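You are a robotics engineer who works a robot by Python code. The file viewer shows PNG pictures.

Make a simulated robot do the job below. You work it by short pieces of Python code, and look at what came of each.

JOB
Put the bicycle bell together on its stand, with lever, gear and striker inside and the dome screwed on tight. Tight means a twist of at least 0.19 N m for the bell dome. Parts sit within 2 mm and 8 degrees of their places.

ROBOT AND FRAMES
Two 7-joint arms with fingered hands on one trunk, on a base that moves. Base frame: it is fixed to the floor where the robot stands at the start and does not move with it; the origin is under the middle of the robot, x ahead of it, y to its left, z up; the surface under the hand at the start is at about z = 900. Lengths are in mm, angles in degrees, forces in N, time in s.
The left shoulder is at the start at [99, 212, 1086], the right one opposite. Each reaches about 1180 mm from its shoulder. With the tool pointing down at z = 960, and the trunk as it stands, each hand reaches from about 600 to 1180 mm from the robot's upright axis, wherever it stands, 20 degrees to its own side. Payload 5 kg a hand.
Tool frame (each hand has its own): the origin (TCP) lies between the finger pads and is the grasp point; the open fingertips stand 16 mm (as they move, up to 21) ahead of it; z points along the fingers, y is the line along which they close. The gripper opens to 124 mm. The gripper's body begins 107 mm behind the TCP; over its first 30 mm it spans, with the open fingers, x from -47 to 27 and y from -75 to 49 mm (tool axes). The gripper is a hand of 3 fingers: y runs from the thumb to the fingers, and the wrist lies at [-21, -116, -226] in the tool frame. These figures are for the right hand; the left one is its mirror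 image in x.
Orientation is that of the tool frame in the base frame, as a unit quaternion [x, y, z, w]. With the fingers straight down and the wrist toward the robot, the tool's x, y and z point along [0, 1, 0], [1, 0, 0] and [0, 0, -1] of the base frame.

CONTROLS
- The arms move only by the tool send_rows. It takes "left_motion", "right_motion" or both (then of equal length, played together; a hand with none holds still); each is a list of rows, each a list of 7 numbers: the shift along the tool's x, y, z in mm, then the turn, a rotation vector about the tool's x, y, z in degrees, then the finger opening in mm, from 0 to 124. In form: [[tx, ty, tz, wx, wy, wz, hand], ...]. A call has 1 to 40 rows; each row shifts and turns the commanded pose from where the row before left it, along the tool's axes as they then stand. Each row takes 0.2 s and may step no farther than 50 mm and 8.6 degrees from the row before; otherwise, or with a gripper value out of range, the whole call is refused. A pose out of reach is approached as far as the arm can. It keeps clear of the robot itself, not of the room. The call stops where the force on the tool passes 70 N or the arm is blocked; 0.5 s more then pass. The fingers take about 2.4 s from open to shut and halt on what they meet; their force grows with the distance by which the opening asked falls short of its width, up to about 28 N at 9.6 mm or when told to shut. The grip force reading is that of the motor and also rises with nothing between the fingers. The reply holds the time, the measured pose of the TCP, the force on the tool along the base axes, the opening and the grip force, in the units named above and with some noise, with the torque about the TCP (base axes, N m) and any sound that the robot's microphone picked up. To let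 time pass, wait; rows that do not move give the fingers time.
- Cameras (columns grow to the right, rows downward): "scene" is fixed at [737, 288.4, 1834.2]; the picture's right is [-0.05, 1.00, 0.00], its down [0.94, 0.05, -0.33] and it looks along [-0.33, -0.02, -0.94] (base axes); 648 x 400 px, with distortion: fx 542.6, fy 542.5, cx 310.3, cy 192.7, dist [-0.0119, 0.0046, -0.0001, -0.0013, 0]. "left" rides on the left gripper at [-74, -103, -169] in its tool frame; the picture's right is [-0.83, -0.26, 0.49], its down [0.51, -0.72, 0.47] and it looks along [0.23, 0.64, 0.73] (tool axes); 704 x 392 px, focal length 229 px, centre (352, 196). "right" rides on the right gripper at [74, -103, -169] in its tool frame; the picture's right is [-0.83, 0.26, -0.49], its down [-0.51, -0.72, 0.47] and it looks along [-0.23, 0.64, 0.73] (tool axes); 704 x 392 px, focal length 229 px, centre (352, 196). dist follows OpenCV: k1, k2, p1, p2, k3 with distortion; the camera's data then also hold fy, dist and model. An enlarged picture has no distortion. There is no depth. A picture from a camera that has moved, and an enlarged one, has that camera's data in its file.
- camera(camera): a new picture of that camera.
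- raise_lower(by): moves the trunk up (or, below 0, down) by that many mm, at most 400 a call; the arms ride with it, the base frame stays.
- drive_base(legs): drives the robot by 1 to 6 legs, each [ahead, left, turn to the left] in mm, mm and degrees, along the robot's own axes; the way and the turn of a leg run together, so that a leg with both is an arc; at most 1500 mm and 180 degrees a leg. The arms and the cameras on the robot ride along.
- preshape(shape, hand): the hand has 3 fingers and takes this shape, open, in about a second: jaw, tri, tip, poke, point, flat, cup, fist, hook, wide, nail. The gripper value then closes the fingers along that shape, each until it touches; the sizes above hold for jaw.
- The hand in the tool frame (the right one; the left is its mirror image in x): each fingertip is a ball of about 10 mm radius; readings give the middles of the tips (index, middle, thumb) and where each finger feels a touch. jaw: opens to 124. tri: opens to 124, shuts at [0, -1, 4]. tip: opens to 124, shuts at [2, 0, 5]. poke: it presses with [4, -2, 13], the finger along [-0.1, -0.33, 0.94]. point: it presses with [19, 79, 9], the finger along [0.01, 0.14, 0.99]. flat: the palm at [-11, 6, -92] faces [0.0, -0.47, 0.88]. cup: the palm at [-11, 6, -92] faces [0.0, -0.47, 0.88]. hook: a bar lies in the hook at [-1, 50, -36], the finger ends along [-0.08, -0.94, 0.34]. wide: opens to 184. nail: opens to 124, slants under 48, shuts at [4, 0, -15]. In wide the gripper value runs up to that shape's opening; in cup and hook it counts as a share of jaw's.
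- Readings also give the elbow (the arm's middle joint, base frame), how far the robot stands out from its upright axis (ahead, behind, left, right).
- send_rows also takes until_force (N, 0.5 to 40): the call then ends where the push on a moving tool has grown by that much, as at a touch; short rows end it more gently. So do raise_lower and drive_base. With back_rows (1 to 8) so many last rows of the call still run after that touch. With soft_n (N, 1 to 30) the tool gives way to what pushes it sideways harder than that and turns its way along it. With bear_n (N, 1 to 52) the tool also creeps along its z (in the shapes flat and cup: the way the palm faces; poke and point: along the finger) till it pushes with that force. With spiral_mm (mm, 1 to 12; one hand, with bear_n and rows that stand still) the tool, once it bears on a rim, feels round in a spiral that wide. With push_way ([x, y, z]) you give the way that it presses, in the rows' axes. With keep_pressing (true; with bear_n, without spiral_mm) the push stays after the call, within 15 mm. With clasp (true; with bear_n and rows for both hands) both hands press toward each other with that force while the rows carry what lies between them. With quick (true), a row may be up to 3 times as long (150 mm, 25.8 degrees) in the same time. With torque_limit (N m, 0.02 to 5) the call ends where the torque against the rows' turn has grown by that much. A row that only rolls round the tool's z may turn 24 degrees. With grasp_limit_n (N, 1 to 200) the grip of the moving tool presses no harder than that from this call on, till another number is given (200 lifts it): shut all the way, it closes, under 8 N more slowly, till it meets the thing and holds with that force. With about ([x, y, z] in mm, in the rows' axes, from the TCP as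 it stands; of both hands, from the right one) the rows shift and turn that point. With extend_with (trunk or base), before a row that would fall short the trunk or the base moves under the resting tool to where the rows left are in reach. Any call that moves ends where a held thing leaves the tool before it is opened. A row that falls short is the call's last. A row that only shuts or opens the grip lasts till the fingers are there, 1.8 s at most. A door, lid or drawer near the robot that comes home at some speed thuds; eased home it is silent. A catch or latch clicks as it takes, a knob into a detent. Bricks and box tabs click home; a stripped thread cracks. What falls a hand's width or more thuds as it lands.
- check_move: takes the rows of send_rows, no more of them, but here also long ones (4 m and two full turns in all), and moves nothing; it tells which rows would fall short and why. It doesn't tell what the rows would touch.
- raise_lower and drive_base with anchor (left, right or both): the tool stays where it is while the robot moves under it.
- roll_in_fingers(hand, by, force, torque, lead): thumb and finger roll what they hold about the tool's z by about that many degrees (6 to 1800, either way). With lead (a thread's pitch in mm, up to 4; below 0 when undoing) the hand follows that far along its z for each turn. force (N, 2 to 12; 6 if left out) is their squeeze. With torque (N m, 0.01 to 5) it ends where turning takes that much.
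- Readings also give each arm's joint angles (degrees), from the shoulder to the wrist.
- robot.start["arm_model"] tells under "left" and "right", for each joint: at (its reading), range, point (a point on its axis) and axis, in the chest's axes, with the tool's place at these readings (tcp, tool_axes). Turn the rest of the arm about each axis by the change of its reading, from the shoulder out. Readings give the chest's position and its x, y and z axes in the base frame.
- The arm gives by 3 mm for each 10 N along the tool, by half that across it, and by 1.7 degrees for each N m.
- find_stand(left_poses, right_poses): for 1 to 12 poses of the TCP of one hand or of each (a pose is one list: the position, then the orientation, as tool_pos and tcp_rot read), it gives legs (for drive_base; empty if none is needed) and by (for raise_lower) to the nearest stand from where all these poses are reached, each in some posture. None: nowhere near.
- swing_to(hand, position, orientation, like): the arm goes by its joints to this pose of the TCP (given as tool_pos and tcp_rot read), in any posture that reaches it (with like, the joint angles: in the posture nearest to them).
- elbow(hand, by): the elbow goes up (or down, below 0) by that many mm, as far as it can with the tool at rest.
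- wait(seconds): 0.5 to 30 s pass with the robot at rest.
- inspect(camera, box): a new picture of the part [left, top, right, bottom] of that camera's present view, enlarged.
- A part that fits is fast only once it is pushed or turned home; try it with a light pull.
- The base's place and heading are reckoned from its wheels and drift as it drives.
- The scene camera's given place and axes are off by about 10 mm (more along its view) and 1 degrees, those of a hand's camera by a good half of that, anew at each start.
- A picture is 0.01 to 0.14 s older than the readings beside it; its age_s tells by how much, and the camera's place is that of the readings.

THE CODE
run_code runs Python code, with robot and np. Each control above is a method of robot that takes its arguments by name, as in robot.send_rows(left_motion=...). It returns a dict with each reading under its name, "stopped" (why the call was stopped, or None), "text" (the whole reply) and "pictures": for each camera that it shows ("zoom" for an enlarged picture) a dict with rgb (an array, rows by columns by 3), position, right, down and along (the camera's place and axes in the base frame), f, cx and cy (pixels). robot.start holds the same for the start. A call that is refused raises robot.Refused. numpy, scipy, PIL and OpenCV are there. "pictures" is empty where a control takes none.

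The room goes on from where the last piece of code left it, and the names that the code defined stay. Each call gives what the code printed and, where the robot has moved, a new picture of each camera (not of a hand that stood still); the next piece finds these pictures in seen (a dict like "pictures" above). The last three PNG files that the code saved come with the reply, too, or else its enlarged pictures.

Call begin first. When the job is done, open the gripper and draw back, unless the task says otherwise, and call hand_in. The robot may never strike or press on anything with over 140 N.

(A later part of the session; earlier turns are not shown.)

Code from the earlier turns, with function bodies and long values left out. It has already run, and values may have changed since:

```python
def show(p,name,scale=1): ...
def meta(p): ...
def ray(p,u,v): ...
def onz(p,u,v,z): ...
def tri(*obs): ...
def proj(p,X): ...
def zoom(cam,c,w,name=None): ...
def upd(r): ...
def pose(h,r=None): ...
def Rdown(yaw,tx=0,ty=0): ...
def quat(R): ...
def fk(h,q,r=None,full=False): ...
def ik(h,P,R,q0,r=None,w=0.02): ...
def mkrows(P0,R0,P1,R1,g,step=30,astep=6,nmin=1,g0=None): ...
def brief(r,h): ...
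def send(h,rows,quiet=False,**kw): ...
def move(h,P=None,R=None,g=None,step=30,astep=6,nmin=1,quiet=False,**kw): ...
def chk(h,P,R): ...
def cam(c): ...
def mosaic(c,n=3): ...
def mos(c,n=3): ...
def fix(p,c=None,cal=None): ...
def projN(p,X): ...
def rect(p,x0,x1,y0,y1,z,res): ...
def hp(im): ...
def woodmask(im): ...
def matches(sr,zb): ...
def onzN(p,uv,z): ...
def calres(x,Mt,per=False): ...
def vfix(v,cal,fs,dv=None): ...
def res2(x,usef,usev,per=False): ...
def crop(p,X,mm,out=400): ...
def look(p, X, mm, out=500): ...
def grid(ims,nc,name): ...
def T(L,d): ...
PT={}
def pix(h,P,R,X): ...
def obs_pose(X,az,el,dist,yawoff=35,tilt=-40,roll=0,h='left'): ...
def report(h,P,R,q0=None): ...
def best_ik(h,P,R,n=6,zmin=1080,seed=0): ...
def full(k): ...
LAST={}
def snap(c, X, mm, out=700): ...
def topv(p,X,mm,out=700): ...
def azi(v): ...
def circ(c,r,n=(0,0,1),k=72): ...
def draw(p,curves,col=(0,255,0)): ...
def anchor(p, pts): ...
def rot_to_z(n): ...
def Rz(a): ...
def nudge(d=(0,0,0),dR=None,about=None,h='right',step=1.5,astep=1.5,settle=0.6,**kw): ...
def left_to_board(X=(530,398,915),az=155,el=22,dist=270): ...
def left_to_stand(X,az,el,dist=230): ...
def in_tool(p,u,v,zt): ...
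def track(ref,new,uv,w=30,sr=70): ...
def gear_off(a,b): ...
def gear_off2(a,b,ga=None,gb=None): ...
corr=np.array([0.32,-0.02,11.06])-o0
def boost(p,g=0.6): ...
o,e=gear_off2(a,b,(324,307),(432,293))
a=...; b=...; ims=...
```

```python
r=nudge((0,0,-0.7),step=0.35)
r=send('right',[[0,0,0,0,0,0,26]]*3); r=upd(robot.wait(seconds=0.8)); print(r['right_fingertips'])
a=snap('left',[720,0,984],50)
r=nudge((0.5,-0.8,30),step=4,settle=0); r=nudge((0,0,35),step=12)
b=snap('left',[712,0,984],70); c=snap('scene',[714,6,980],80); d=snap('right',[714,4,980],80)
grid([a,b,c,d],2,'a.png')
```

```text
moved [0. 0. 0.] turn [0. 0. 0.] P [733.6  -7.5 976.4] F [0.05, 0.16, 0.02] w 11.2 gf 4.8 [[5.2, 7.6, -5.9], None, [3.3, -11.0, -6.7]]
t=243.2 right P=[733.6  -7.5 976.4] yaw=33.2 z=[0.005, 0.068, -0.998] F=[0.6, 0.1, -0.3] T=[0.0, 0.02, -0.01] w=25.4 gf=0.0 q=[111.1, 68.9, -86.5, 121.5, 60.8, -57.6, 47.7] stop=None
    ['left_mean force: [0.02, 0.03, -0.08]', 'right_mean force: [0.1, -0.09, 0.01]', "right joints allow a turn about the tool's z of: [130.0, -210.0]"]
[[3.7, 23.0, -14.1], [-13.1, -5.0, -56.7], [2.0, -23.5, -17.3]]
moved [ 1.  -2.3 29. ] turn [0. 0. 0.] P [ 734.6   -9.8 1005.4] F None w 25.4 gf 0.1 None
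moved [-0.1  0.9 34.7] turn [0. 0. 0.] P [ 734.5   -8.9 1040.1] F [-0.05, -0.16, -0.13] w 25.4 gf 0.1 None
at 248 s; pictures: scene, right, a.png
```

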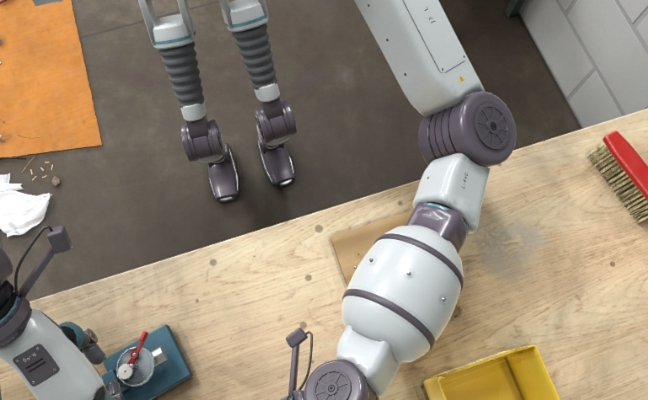

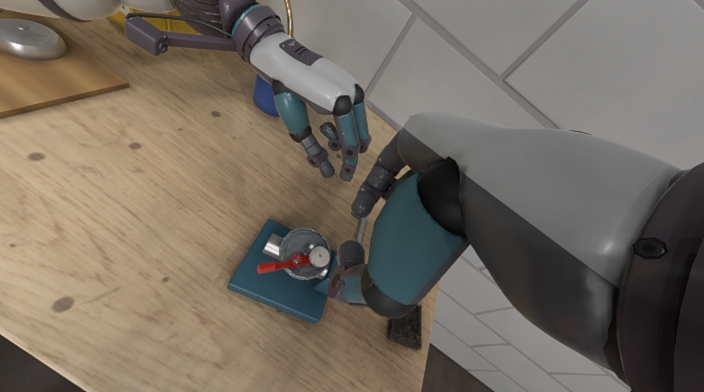

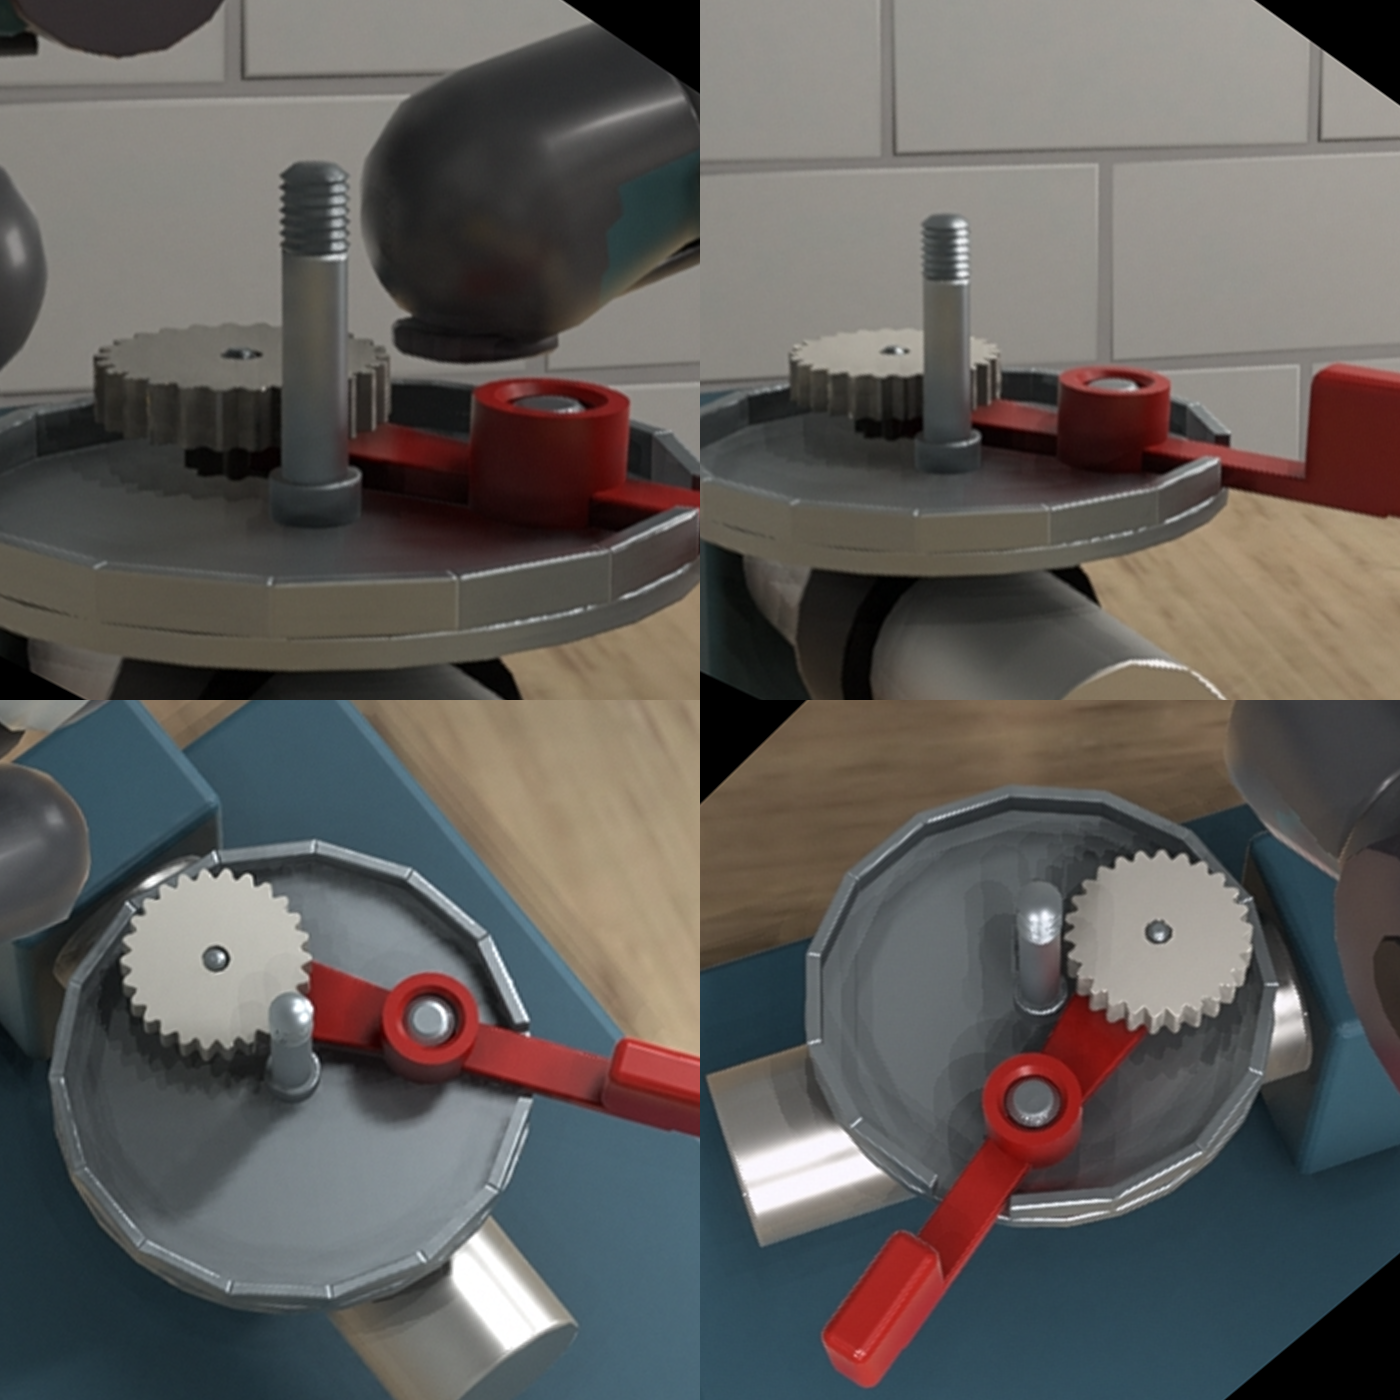

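```python
left_to_board(X=(488,402,918),az=133,el=22,dist=270)
Rg=Rdown(46.4,-2.4); sT=np.array([4.3,-1.0,-8.2])
Pg=PT['striker']-Rg@sT; print(Pg, chk('right',Pg+[0,0,80],Rg))
r=move('right',[620,180,1060],Rdown(46,-2.4),g=20,quiet=True)
r=move('right',Pg+[0,0,70],Rg,quiet=True)
r=move('right',Pg+[0,0,12],Rg,step=10); r=upd(robot.wait(seconds=0.6)); print(r['right_fingertips'],r['right_elbow'])
a=snap('left',PT['striker']+[0,0,3],70); b=snap('right',PT['striker'],60)
grid([draw(x,[PT['striker'],circ(PT['striker'],6)]) for x in(a,b)],2,'a.png')
```

```text
[522.92 571.17 972.69]
t=257.1 left P=[523.3 570.1 972.5] yaw=-25.2 z=[0.64, -0.298, -0.708] F=[-0.7, -0.2, 0.0] T=[-0.01, -0.03, 0.01] w=7.4 gf=0.1 q=[24.3, 70.1, -3.3, 109.5, 140.3, -26.4, -73.3] stop=None
    ["left joints allow a turn about the tool's z of: [150.0, -40.0]"]
[-127.3, 656.4, 1062.8] [ 313.08  691.33 1049.22]
[492.06 399.62 916.59] every row is in reach
right fingertips at the last pose, as now bent (base frame): [[506.0, 419.0, 1013.0], [498.0, 386.0, 1055.0], [475.0, 384.0, 1014.0]]
t=264.3 right P=[491.8 398.5 930.6] yaw=46.2 z=[0.035, 0.038, -0.999] F=[-0.2, 0.3, 0.3] T=[-0.01, -0.01, 0.0] w=20.4 gf=0.1 q=[111.3, 15.6, -94.0, 115.8, 42.8, -77.9, 79.1] stop=None
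    ["right joints allow a turn about the tool's z of: [100.0, -230.0]"]
[[5.0, 20.4, -13.5], [-12.6, -3.5, -56.3], [2.3, -20.9, -17.7]] [610.6, -106.5, 1170.5]
at 265 s; pictures: scene, right, left, a.png
```

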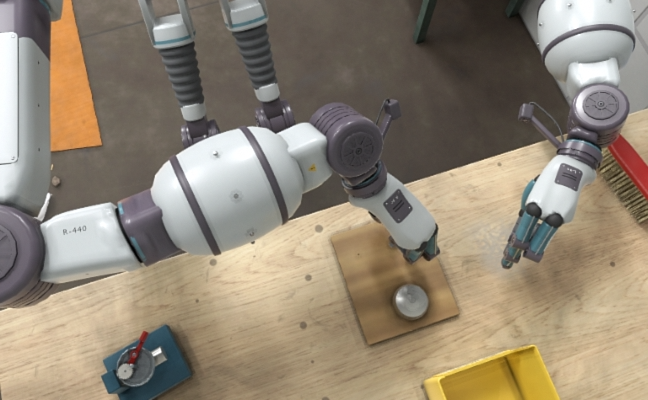

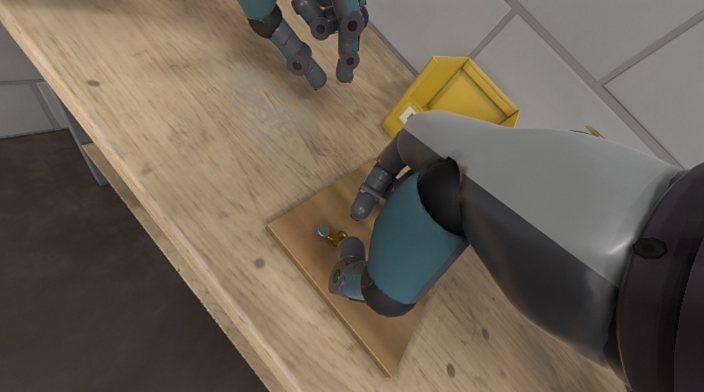

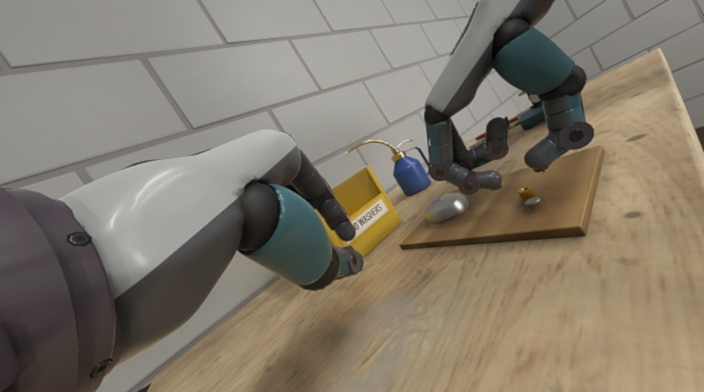

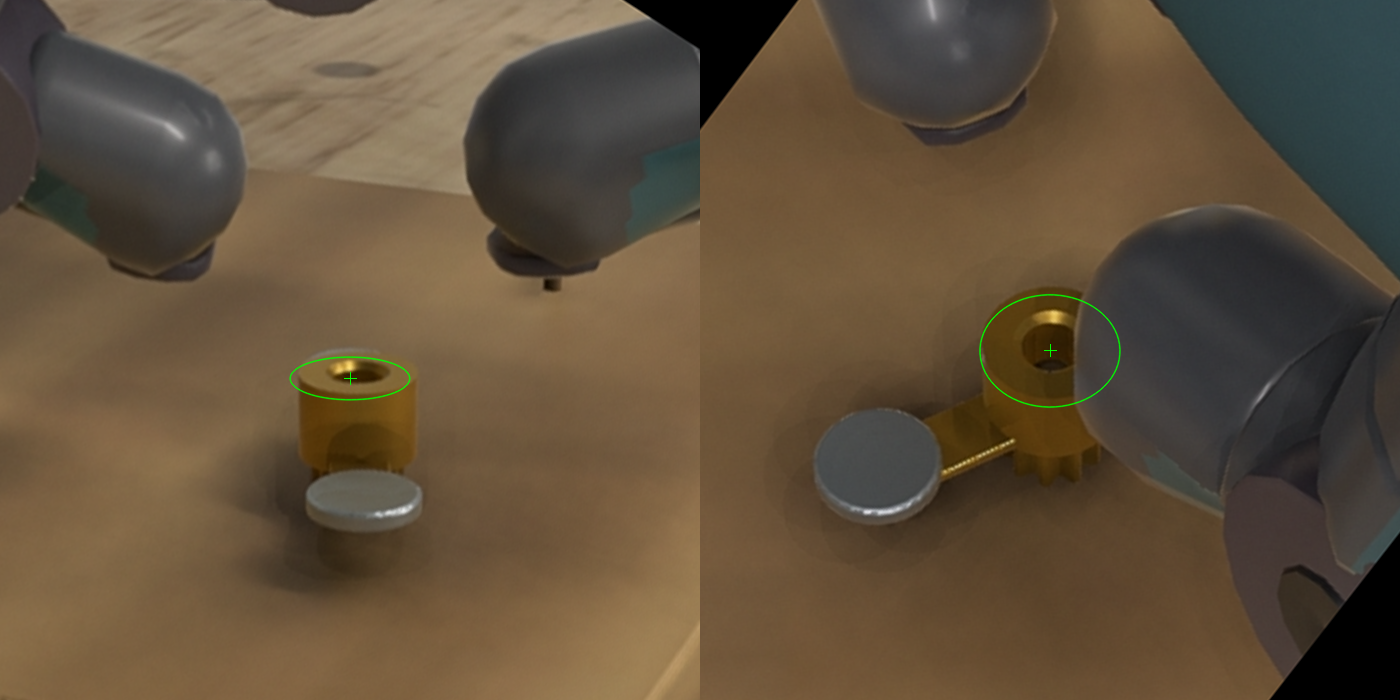

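```python
t=in_tool(b,353,344,-4.9+12.2); print(t)
P,R=pose('right'); d=R@np.r_[(t-[4.2,-1.0,0])[:2],0]+R@[0,0,15.0]; print(d)
r=nudge(d,step=1.5)
r=move('right',g=12,nmin=2,quiet=True); r=upd(robot.wait(seconds=0.8)); print(r['right_fingertips'],r['right_grip_width'])
a=snap('left',PT['striker']-[0,0,3],50); b=snap('right',PT['striker'],60)
grid([boost(a,0.9),boost(b,0.9)],2,'a.png')
```

```text
[3.72 0.68 7.3 ]
[  2.02   1.45 -14.89]
moved [  1.9   1.6 -14.9] turn [-0.11  0.04 -0.  ] P [493.5 400.1 915.8] F [0.27, 0.18, -0.1] w 20.4 gf 0.1 None
[[4.5, 15.8, -13.9], [-12.6, -3.5, -56.3], [3.0, -16.2, -16.5]] 12.0
at 271 s; pictures: scene, right, a.png
```

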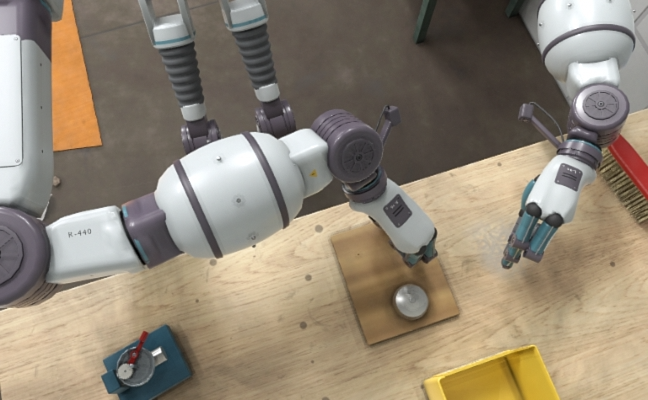

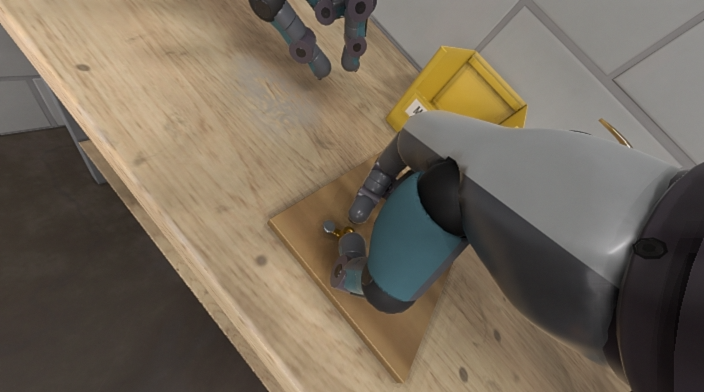

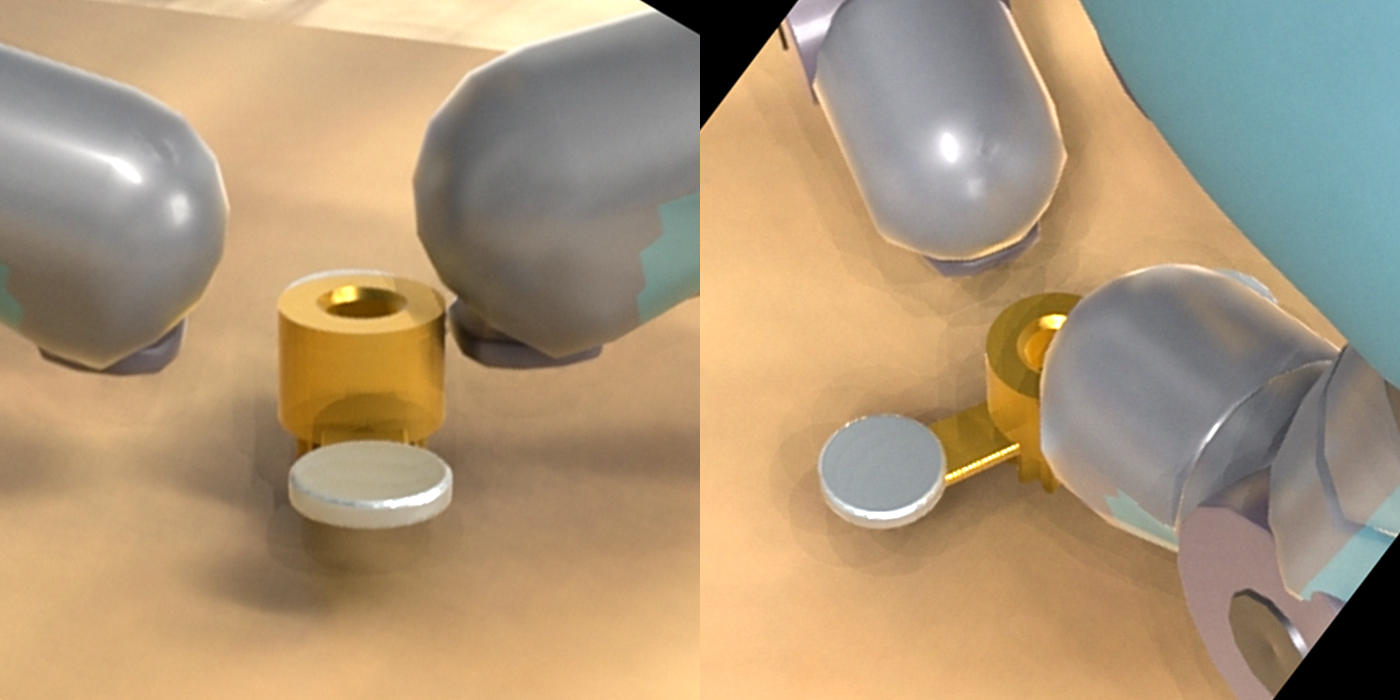

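```python
for zt in(-6,-7.3,-9): print(in_tool(b,356,349,zt))
P,R=pose('right')
r=nudge(R@[0,-2.9,0]+[0,0,-0.3],step=0.8)
a=snap('left',PT['striker']-[0,0,3],50); b=snap('right',PT['striker'],60)
grid([boost(a,0.9),boost(b,0.9)],2,'a.png')
```

```text
[ 3.33 -0.49 -6.  ]
[ 3.83 -1.3  -7.3 ]
[ 4.48 -2.37 -9.  ]
moved [-0.6 -2.1 -0.8] turn [0. 0. 0.] P [492.9 398.  915. ] F [-0.09, -0.13, -0.11] w 12.0 gf 0.1 None
at 273 s; pictures: scene, a.png
```

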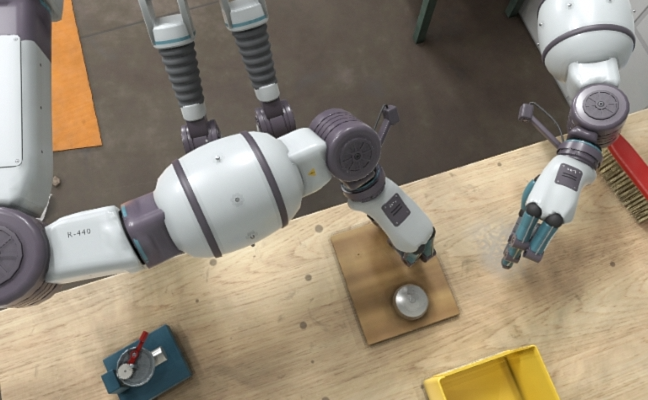

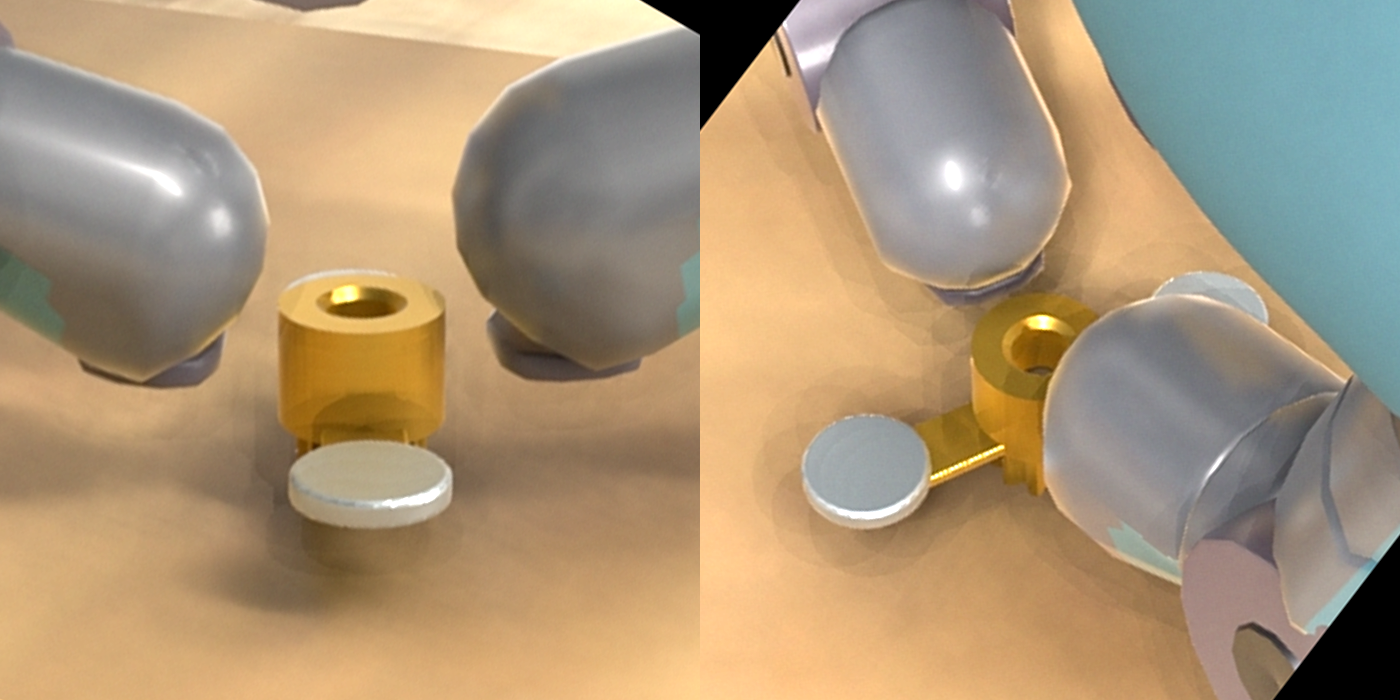

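```python
print(in_tool(b,340,348,-8.8))
r=send('right',[[0,0,0,0,0,0,0]]*2,grasp_limit_n=5); r=upd(robot.wait(seconds=0.8)); brief(r,'right'); print(r['right_fingertips'])
a=snap('left',PT['striker']-[0,0,3],50); b=snap('right',PT['striker'],60)
r=nudge((0,0,5),step=1); print(r['right_fingertips'])
c=snap('left',PT['striker']-[0,0,3],50); d=snap('right',PT['striker']+[0,0,4],60)
grid([a,b,c,d],2,'a.png')
```

```text
[ 6.31  0.93 -8.8 ]
t=274.2 right P=[493.3 398.  915.5] yaw=46.2 z=[0.034, 0.036, -0.999] F=[1.9, 0.0, 2.7] T=[0.0, 0.02, -0.02] w=4.4 gf=4.7 q=[110.0, 15.6, -94.7, 115.5, 41.2, -77.4, 79.2] stop=None
    ['left_mean force: [-0.08, 0.01, 0.17]', 'right_mean force: [0.83, 0.16, 0.9]', 'right_touch: [[7.0, 5.6, -8.8], -, [7.0, -6.7, -7.4]]', "right joints allow a turn about the tool's z of: [100.0, -230.0]"]
t=275.0 right P=[493.2 398.  915.5] yaw=46.2 z=[0.034, 0.036, -0.999] F=[1.0, -0.5, 0.9] T=[0.0, 0.01, -0.01] w=4.4 gf=5.3 q=[110.0, 15.6, -94.7, 115.5, 41.3, -77.4, 79.2] stop=None
    ['left_mean force: [0.06, -0.08, -0.23]', 'right_mean force: [1.67, 0.32, 1.81]', 'right_touch: [[7.0, 5.2, -8.0], -, [7.6, -6.6, -7.0]]']
[[6.0, 10.7, -13.4], [-13.8, -3.1, -69.7], [3.4, -13.9, -17.1]]
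moved [-1.4  0.   4.4] turn [0. 0. 0.] P [491.8 398.  919.9] F [0.05, 0.05, 0.13] w 4.0 gf 5.1 [[6.5, 4.7, -6.4], None, [7.0, -6.1, -5.9]]
[[6.0, 10.7, -13.4], [-13.8, -3.1, -69.7], [3.4, -13.9, -17.1]]
at 277 s; pictures: scene, right, a.png
```

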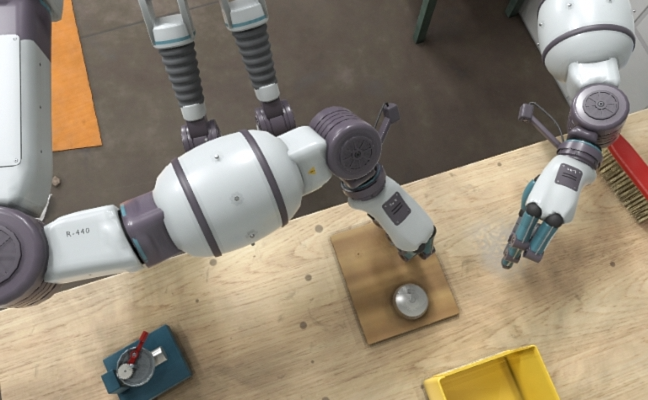

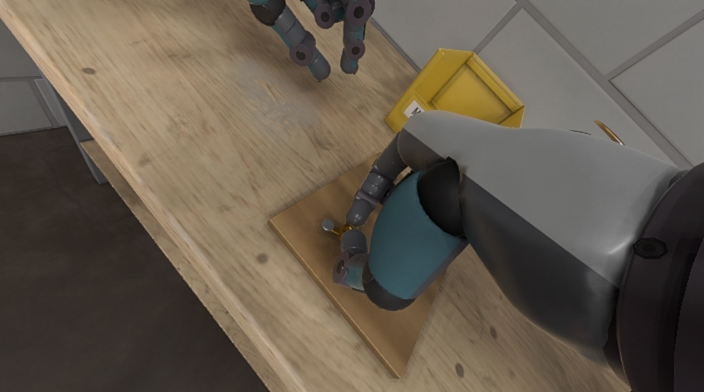

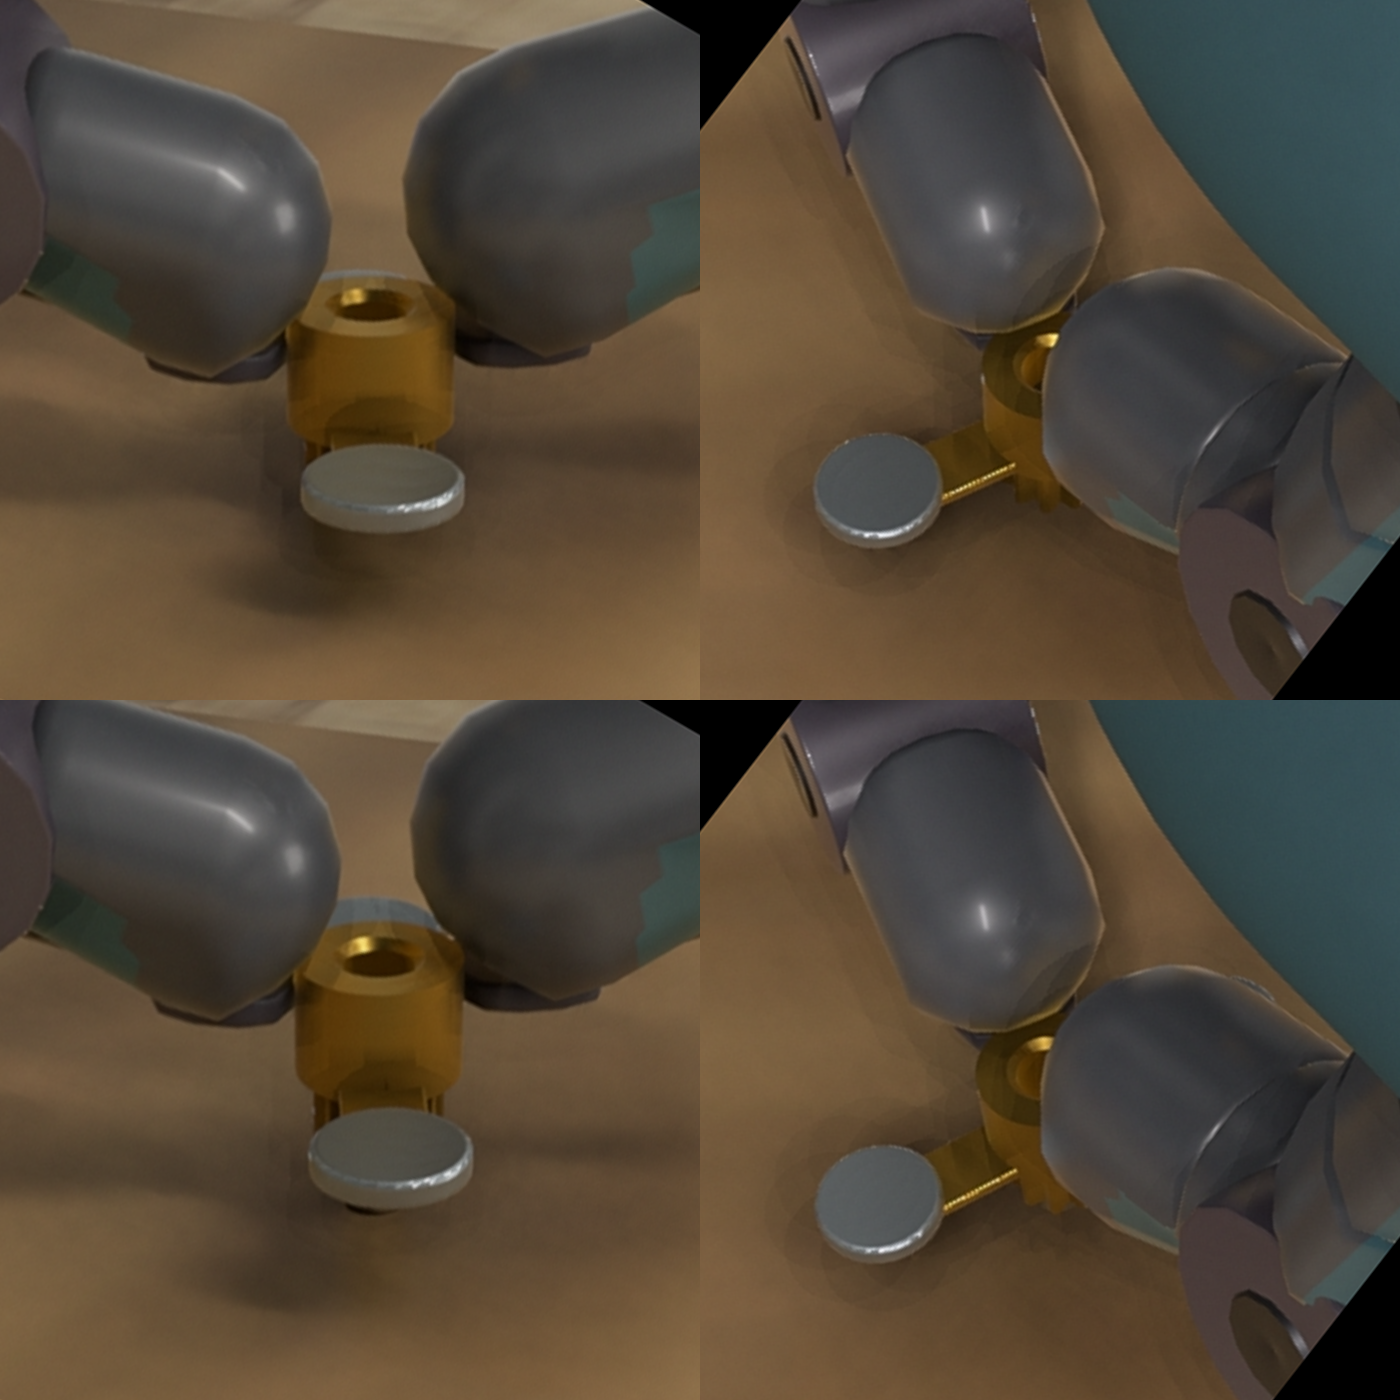

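```python
P,R=pose('right')
r=nudge((0.2,-0.2,14),step=1.5,settle=0); r=nudge((0,0,70),step=10); print(r['right_fingertips'])
P,R=pose('right'); sT=np.array([6.3,-0.8,-8.5]); X=P+R@sT; print(X,LAST['left']['position'])
a=snap('left',X-[0,0,6],45); b=snap('right',X,60)
c=snap('left',PT['striker']-[0,0,10],60)
grid([a,b,c],2,'a.png')
```

```text
moved [-0.2  0.8 14.5] turn [ 0.11 -0.04  0.  ] P [491.6 398.8 934.4] F None w 4.3 gf 4.9 [[6.5, 5.0, -5.6], None, [6.8, -7.6, -6.3]]
moved [ 0.4  0.1 70.5] turn [-0.11  0.04 -0.  ] P [ 492.   398.9 1004.9] F [0.11, 0.03, -0.16] w 2.9 gf 4.6 [[6.9, 4.7, -4.6], None, [8.1, -5.2, -6.8]]
[[6.4, 12.7, -14.0], [-13.8, -3.1, -69.7], [3.7, -13.8, -17.0]]
[ 486.61  402.38 1013.35] [ 309.74  583.72 1022.06]
at 282 s; pictures: scene, right, a.png
```

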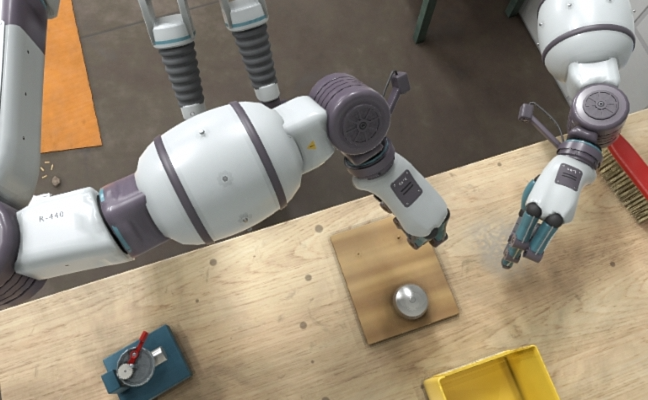

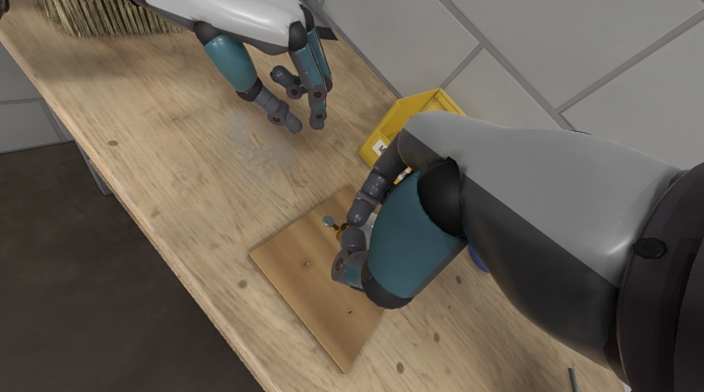

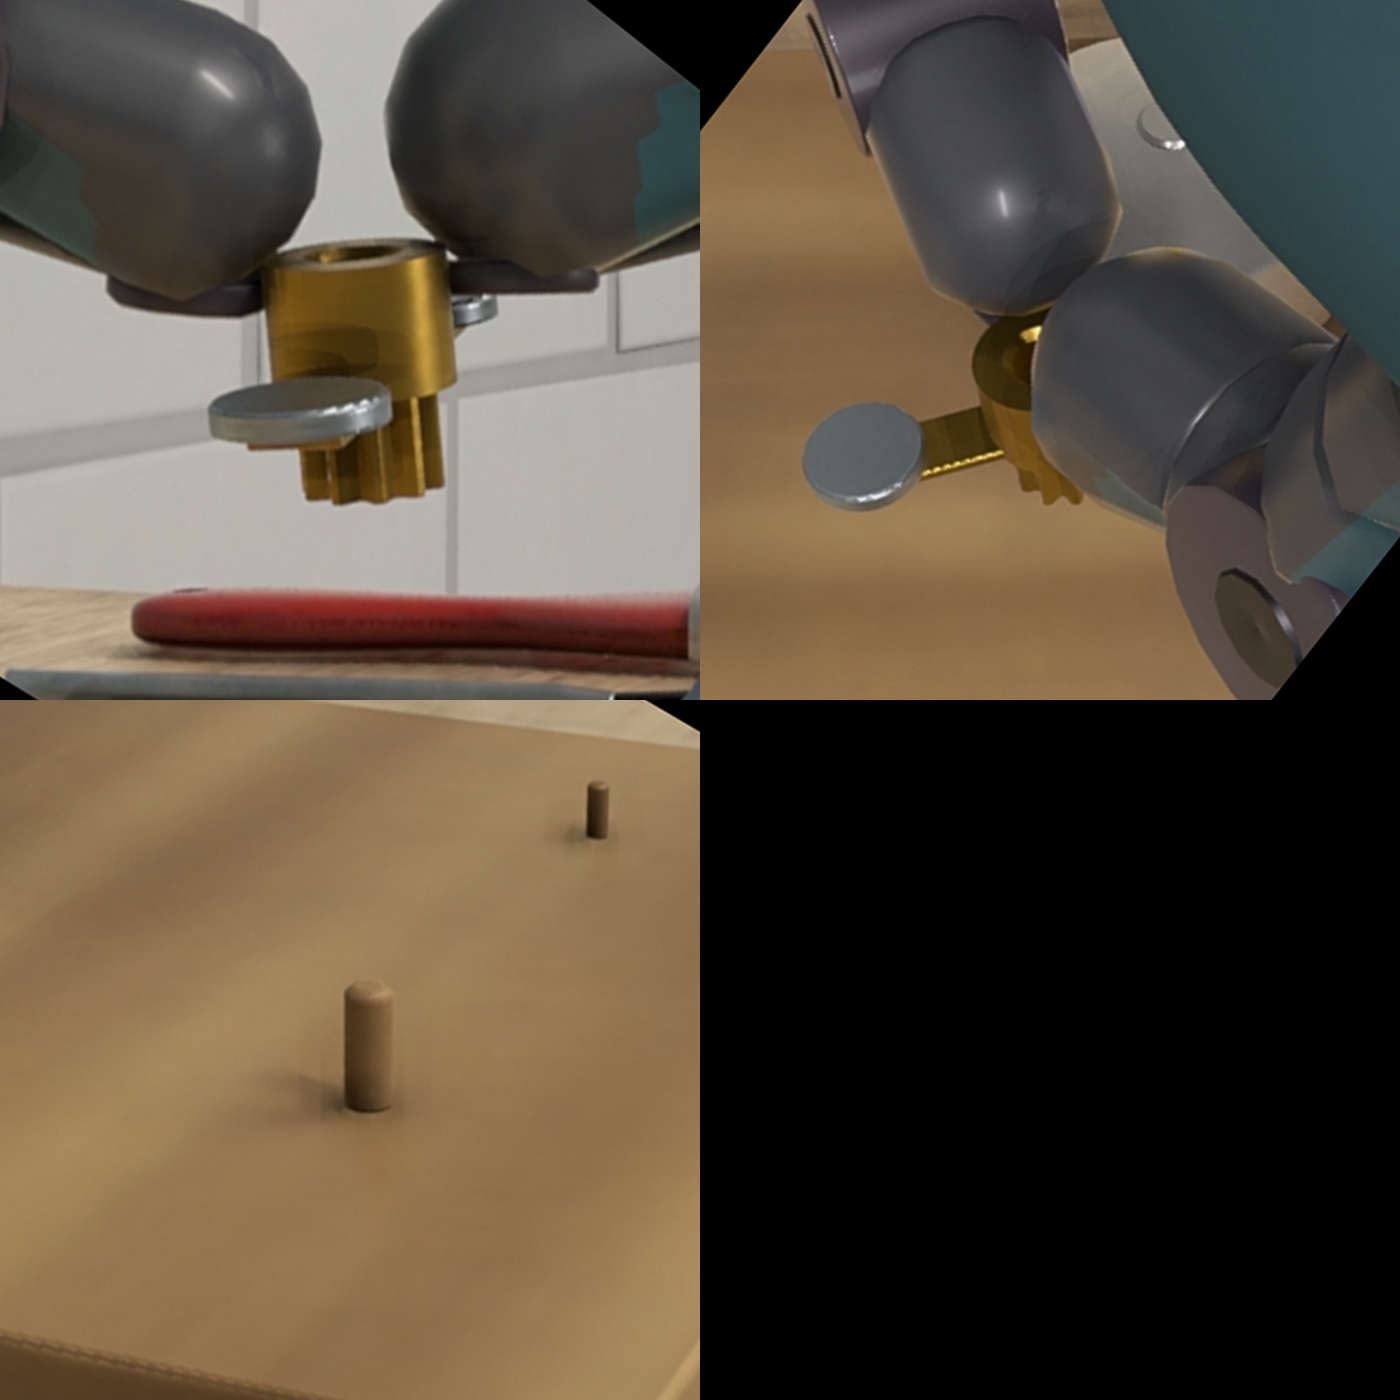

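```python
P,R=pose('right')
r=move('right',np.array([507,372,908.9+16+5])-R@sT,R,step=12); r=upd(robot.wait(seconds=0.5))
P,R=pose('right'); X=P+R@sT
a=snap('left',X-[0,0,6],45); b=snap('right',X,60)
r=upd(robot.wait(seconds=6)); brief(r,'right')
c=snap('left',X-[0,0,6],45); d=snap('right',X,60)
grid([a,b,c,d],2,'a.png')
```

```text
t=284.7 right P=[514.  367.8 920.3] yaw=46.2 z=[0.034, 0.036, -0.999] F=[-0.2, -0.9, 0.6] T=[0.04, 0.0, 0.04] w=2.3 gf=4.9 q=[110.6, 20.2, -94.5, 117.9, 42.0, -76.0, 77.4] stop=None
    ['right_touch: [[7.2, 4.5, -5.4], -, [8.6, -7.3, -6.5]]', "right joints allow a turn about the tool's z of: [100.0, -230.0]"]
t=291.2 right P=[513.9 367.8 920.3] yaw=46.2 z=[0.034, 0.036, -0.999] F=[-0.6, 0.1, -0.5] T=[-0.03, -0.02, 0.01] w=2.3 gf=4.8 q=[110.6, 20.2, -94.5, 117.9, 42.0, -76.0, 77.4] stop=None
    ['left_mean force: [-0.06, 0.03, -0.08]', 'right_mean force: [-0.03, 0.11, -0.15]', 'right_touch: [[7.7, 5.4, -5.3], -, [9.2, -7.2, -5.6]]']
at 291 s; pictures: scene, right, a.png
```

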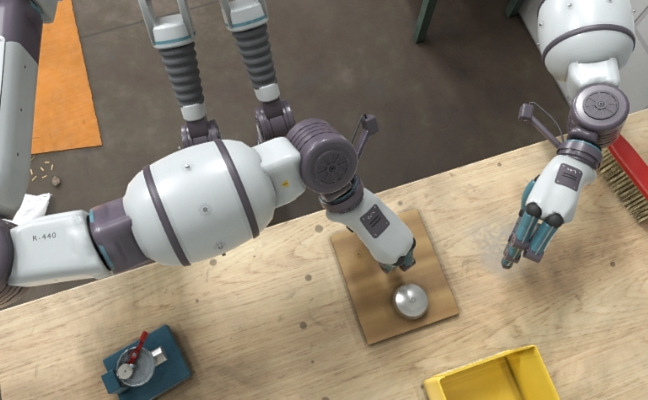

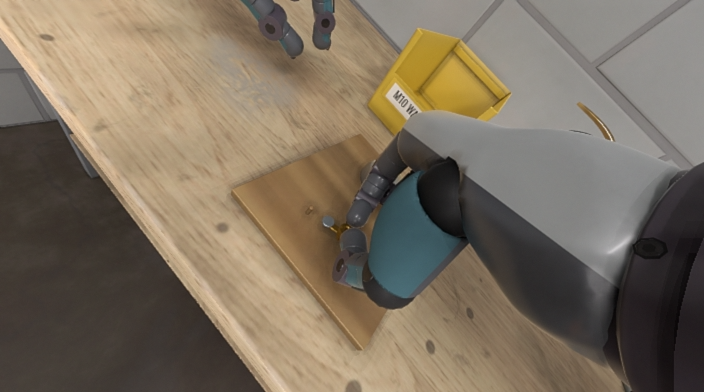

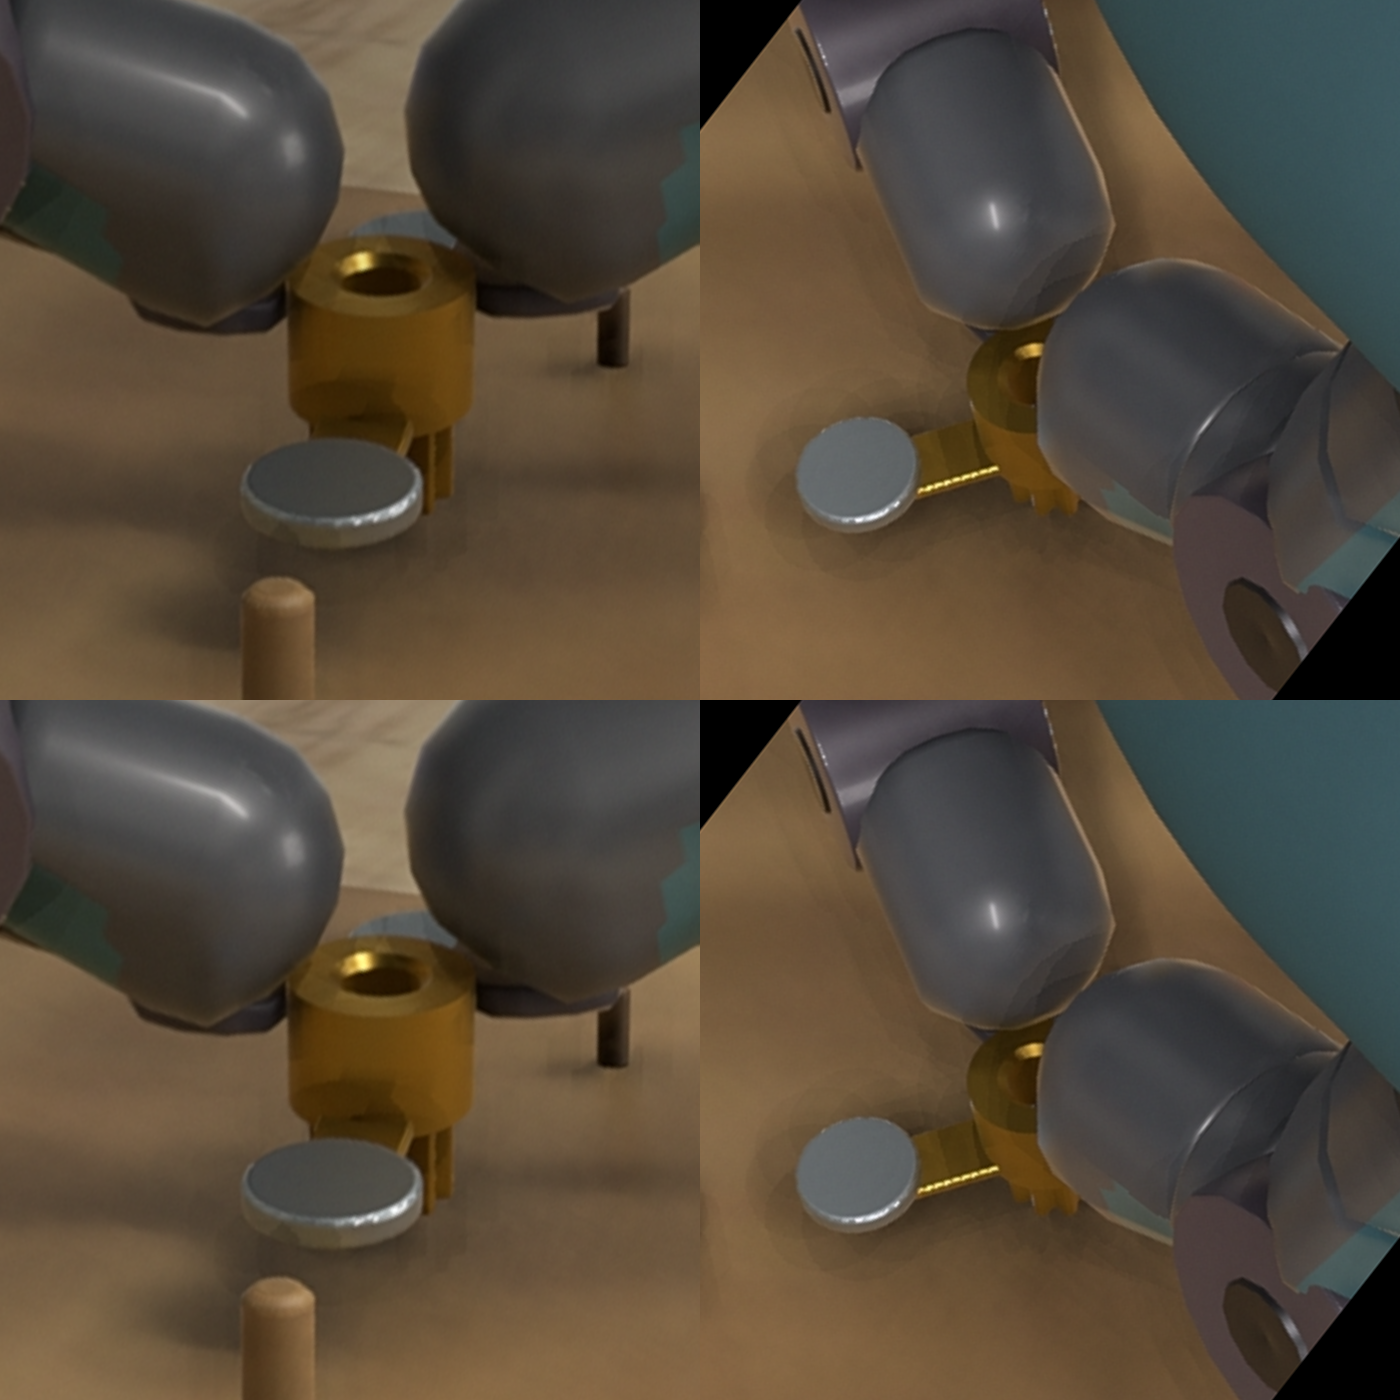

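```python
for i in range(9):
    r=nudge((0,0,-1.0 if i<3 else -0.6),step=0.4)
    if r['right_mean force'][2]>0.6: break
a=snap('left',X-[0,0,9],50); b=snap('right',X-[0,0,4],60)
grid([a,b],2,'a.png')
```

```text
moved [ 0.5 -0.1 -0.7] turn [0. 0. 0.] P [514.4 367.7 919.6] F [0.05, -0.19, 0.02] w 2.7 gf 4.8 [[6.8, 5.3, -5.3], None, [8.7, -8.0, -5.4]]
moved [-0.6  0.5 -0.7] turn [0. 0. 0.] P [513.8 368.2 918.9] F [0.13, -0.33, 0.08] w 2.7 gf 5.5 [[6.3, 5.2, -5.1], None, [8.4, -7.0, -5.5]]
moved [-1.   0.4 -1.9] turn [0. 0. 0.] P [512.8 368.6 917. ] F [-0.06, -0.15, 0.31] w 2.4 gf 5.1 [[6.4, 4.2, -4.7], None, [9.0, -6.5, -6.2]]
moved [0. 0. 0.] turn [0. 0. 0.] P [512.8 368.6 917. ] F [0.09, -0.14, 0.4] w 2.4 gf 5.2 [[6.9, 4.9, -4.4], None, [8.3, -7.8, -6.0]]
moved [ 0.   0.  -0.2] turn [ 0.11 -0.04  0.  ] P [512.8 368.6 916.8] F [0.57, -0.23, 1.51] w 2.9 gf 4.8 [[7.5, 5.3, -6.0], None, [9.0, -6.8, -5.9]]
at 298 s; pictures: scene, right, a.png
```

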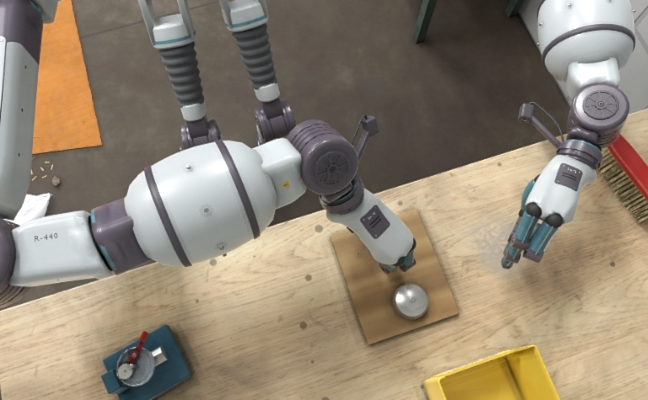

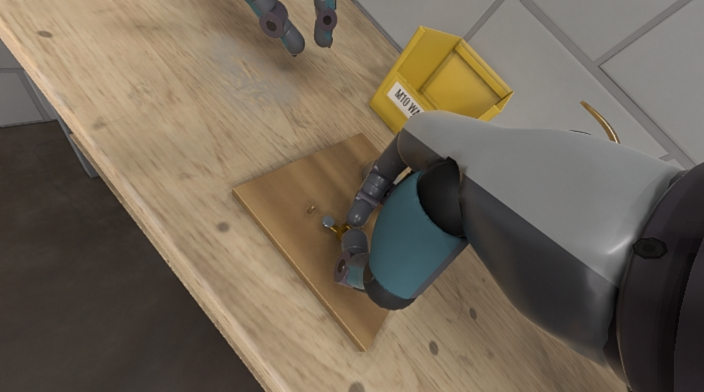

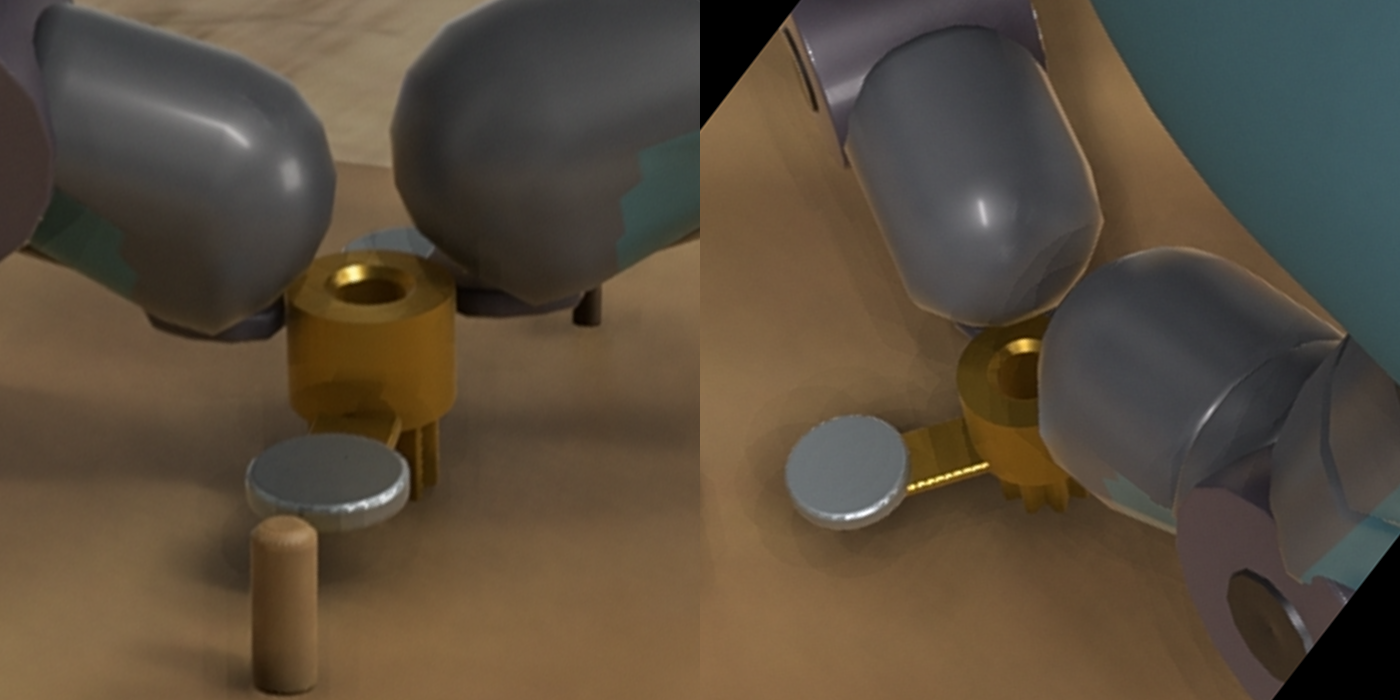

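```python
r=send('right',[[0,0,0,0,0,0,12]]*3); r=upd(robot.wait(seconds=0.6))
a=snap('left',X-[0,0,9],50); b=snap('right',X-[0,0,4],60)
P,R=pose('right')
r=nudge(R@[4.4,0,0]+[0,0,-0.3],step=0.9); print(r['right_fingertips'])
c=snap('left',X-[0,0,9],50); d=snap('right',X-[0,0,4],60)
grid([boost(x,0.9) for x in(a,b,c,d)],2,'a.png')
```

```text
t=299.2 right P=[512.9 368.3 916.6] yaw=46.2 z=[0.034, 0.036, -0.999] F=[0.0, 0.5, -0.2] T=[0.0, -0.01, 0.0] w=11.5 gf=0.0 q=[110.2, 20.1, -94.6, 117.7, 41.5, -75.9, 77.5] stop=None
    ['left_mean force: [0.02, -0.09, -0.11]', 'right_mean force: [0.18, 0.3, 0.71]', "right joints allow a turn about the tool's z of: [100.0, -230.0]"]
moved [-2.9  2.3 -0.2] turn [0. 0. 0.] P [510.  370.6 916.4] F [0.28, 0.13, 0.14] w 11.6 gf 0.0 None
[[5.8, 16.4, -13.6], [-13.2, -3.9, -56.7], [2.6, -16.8, -16.2]]
at 302 s; pictures: scene, right, a.png
```

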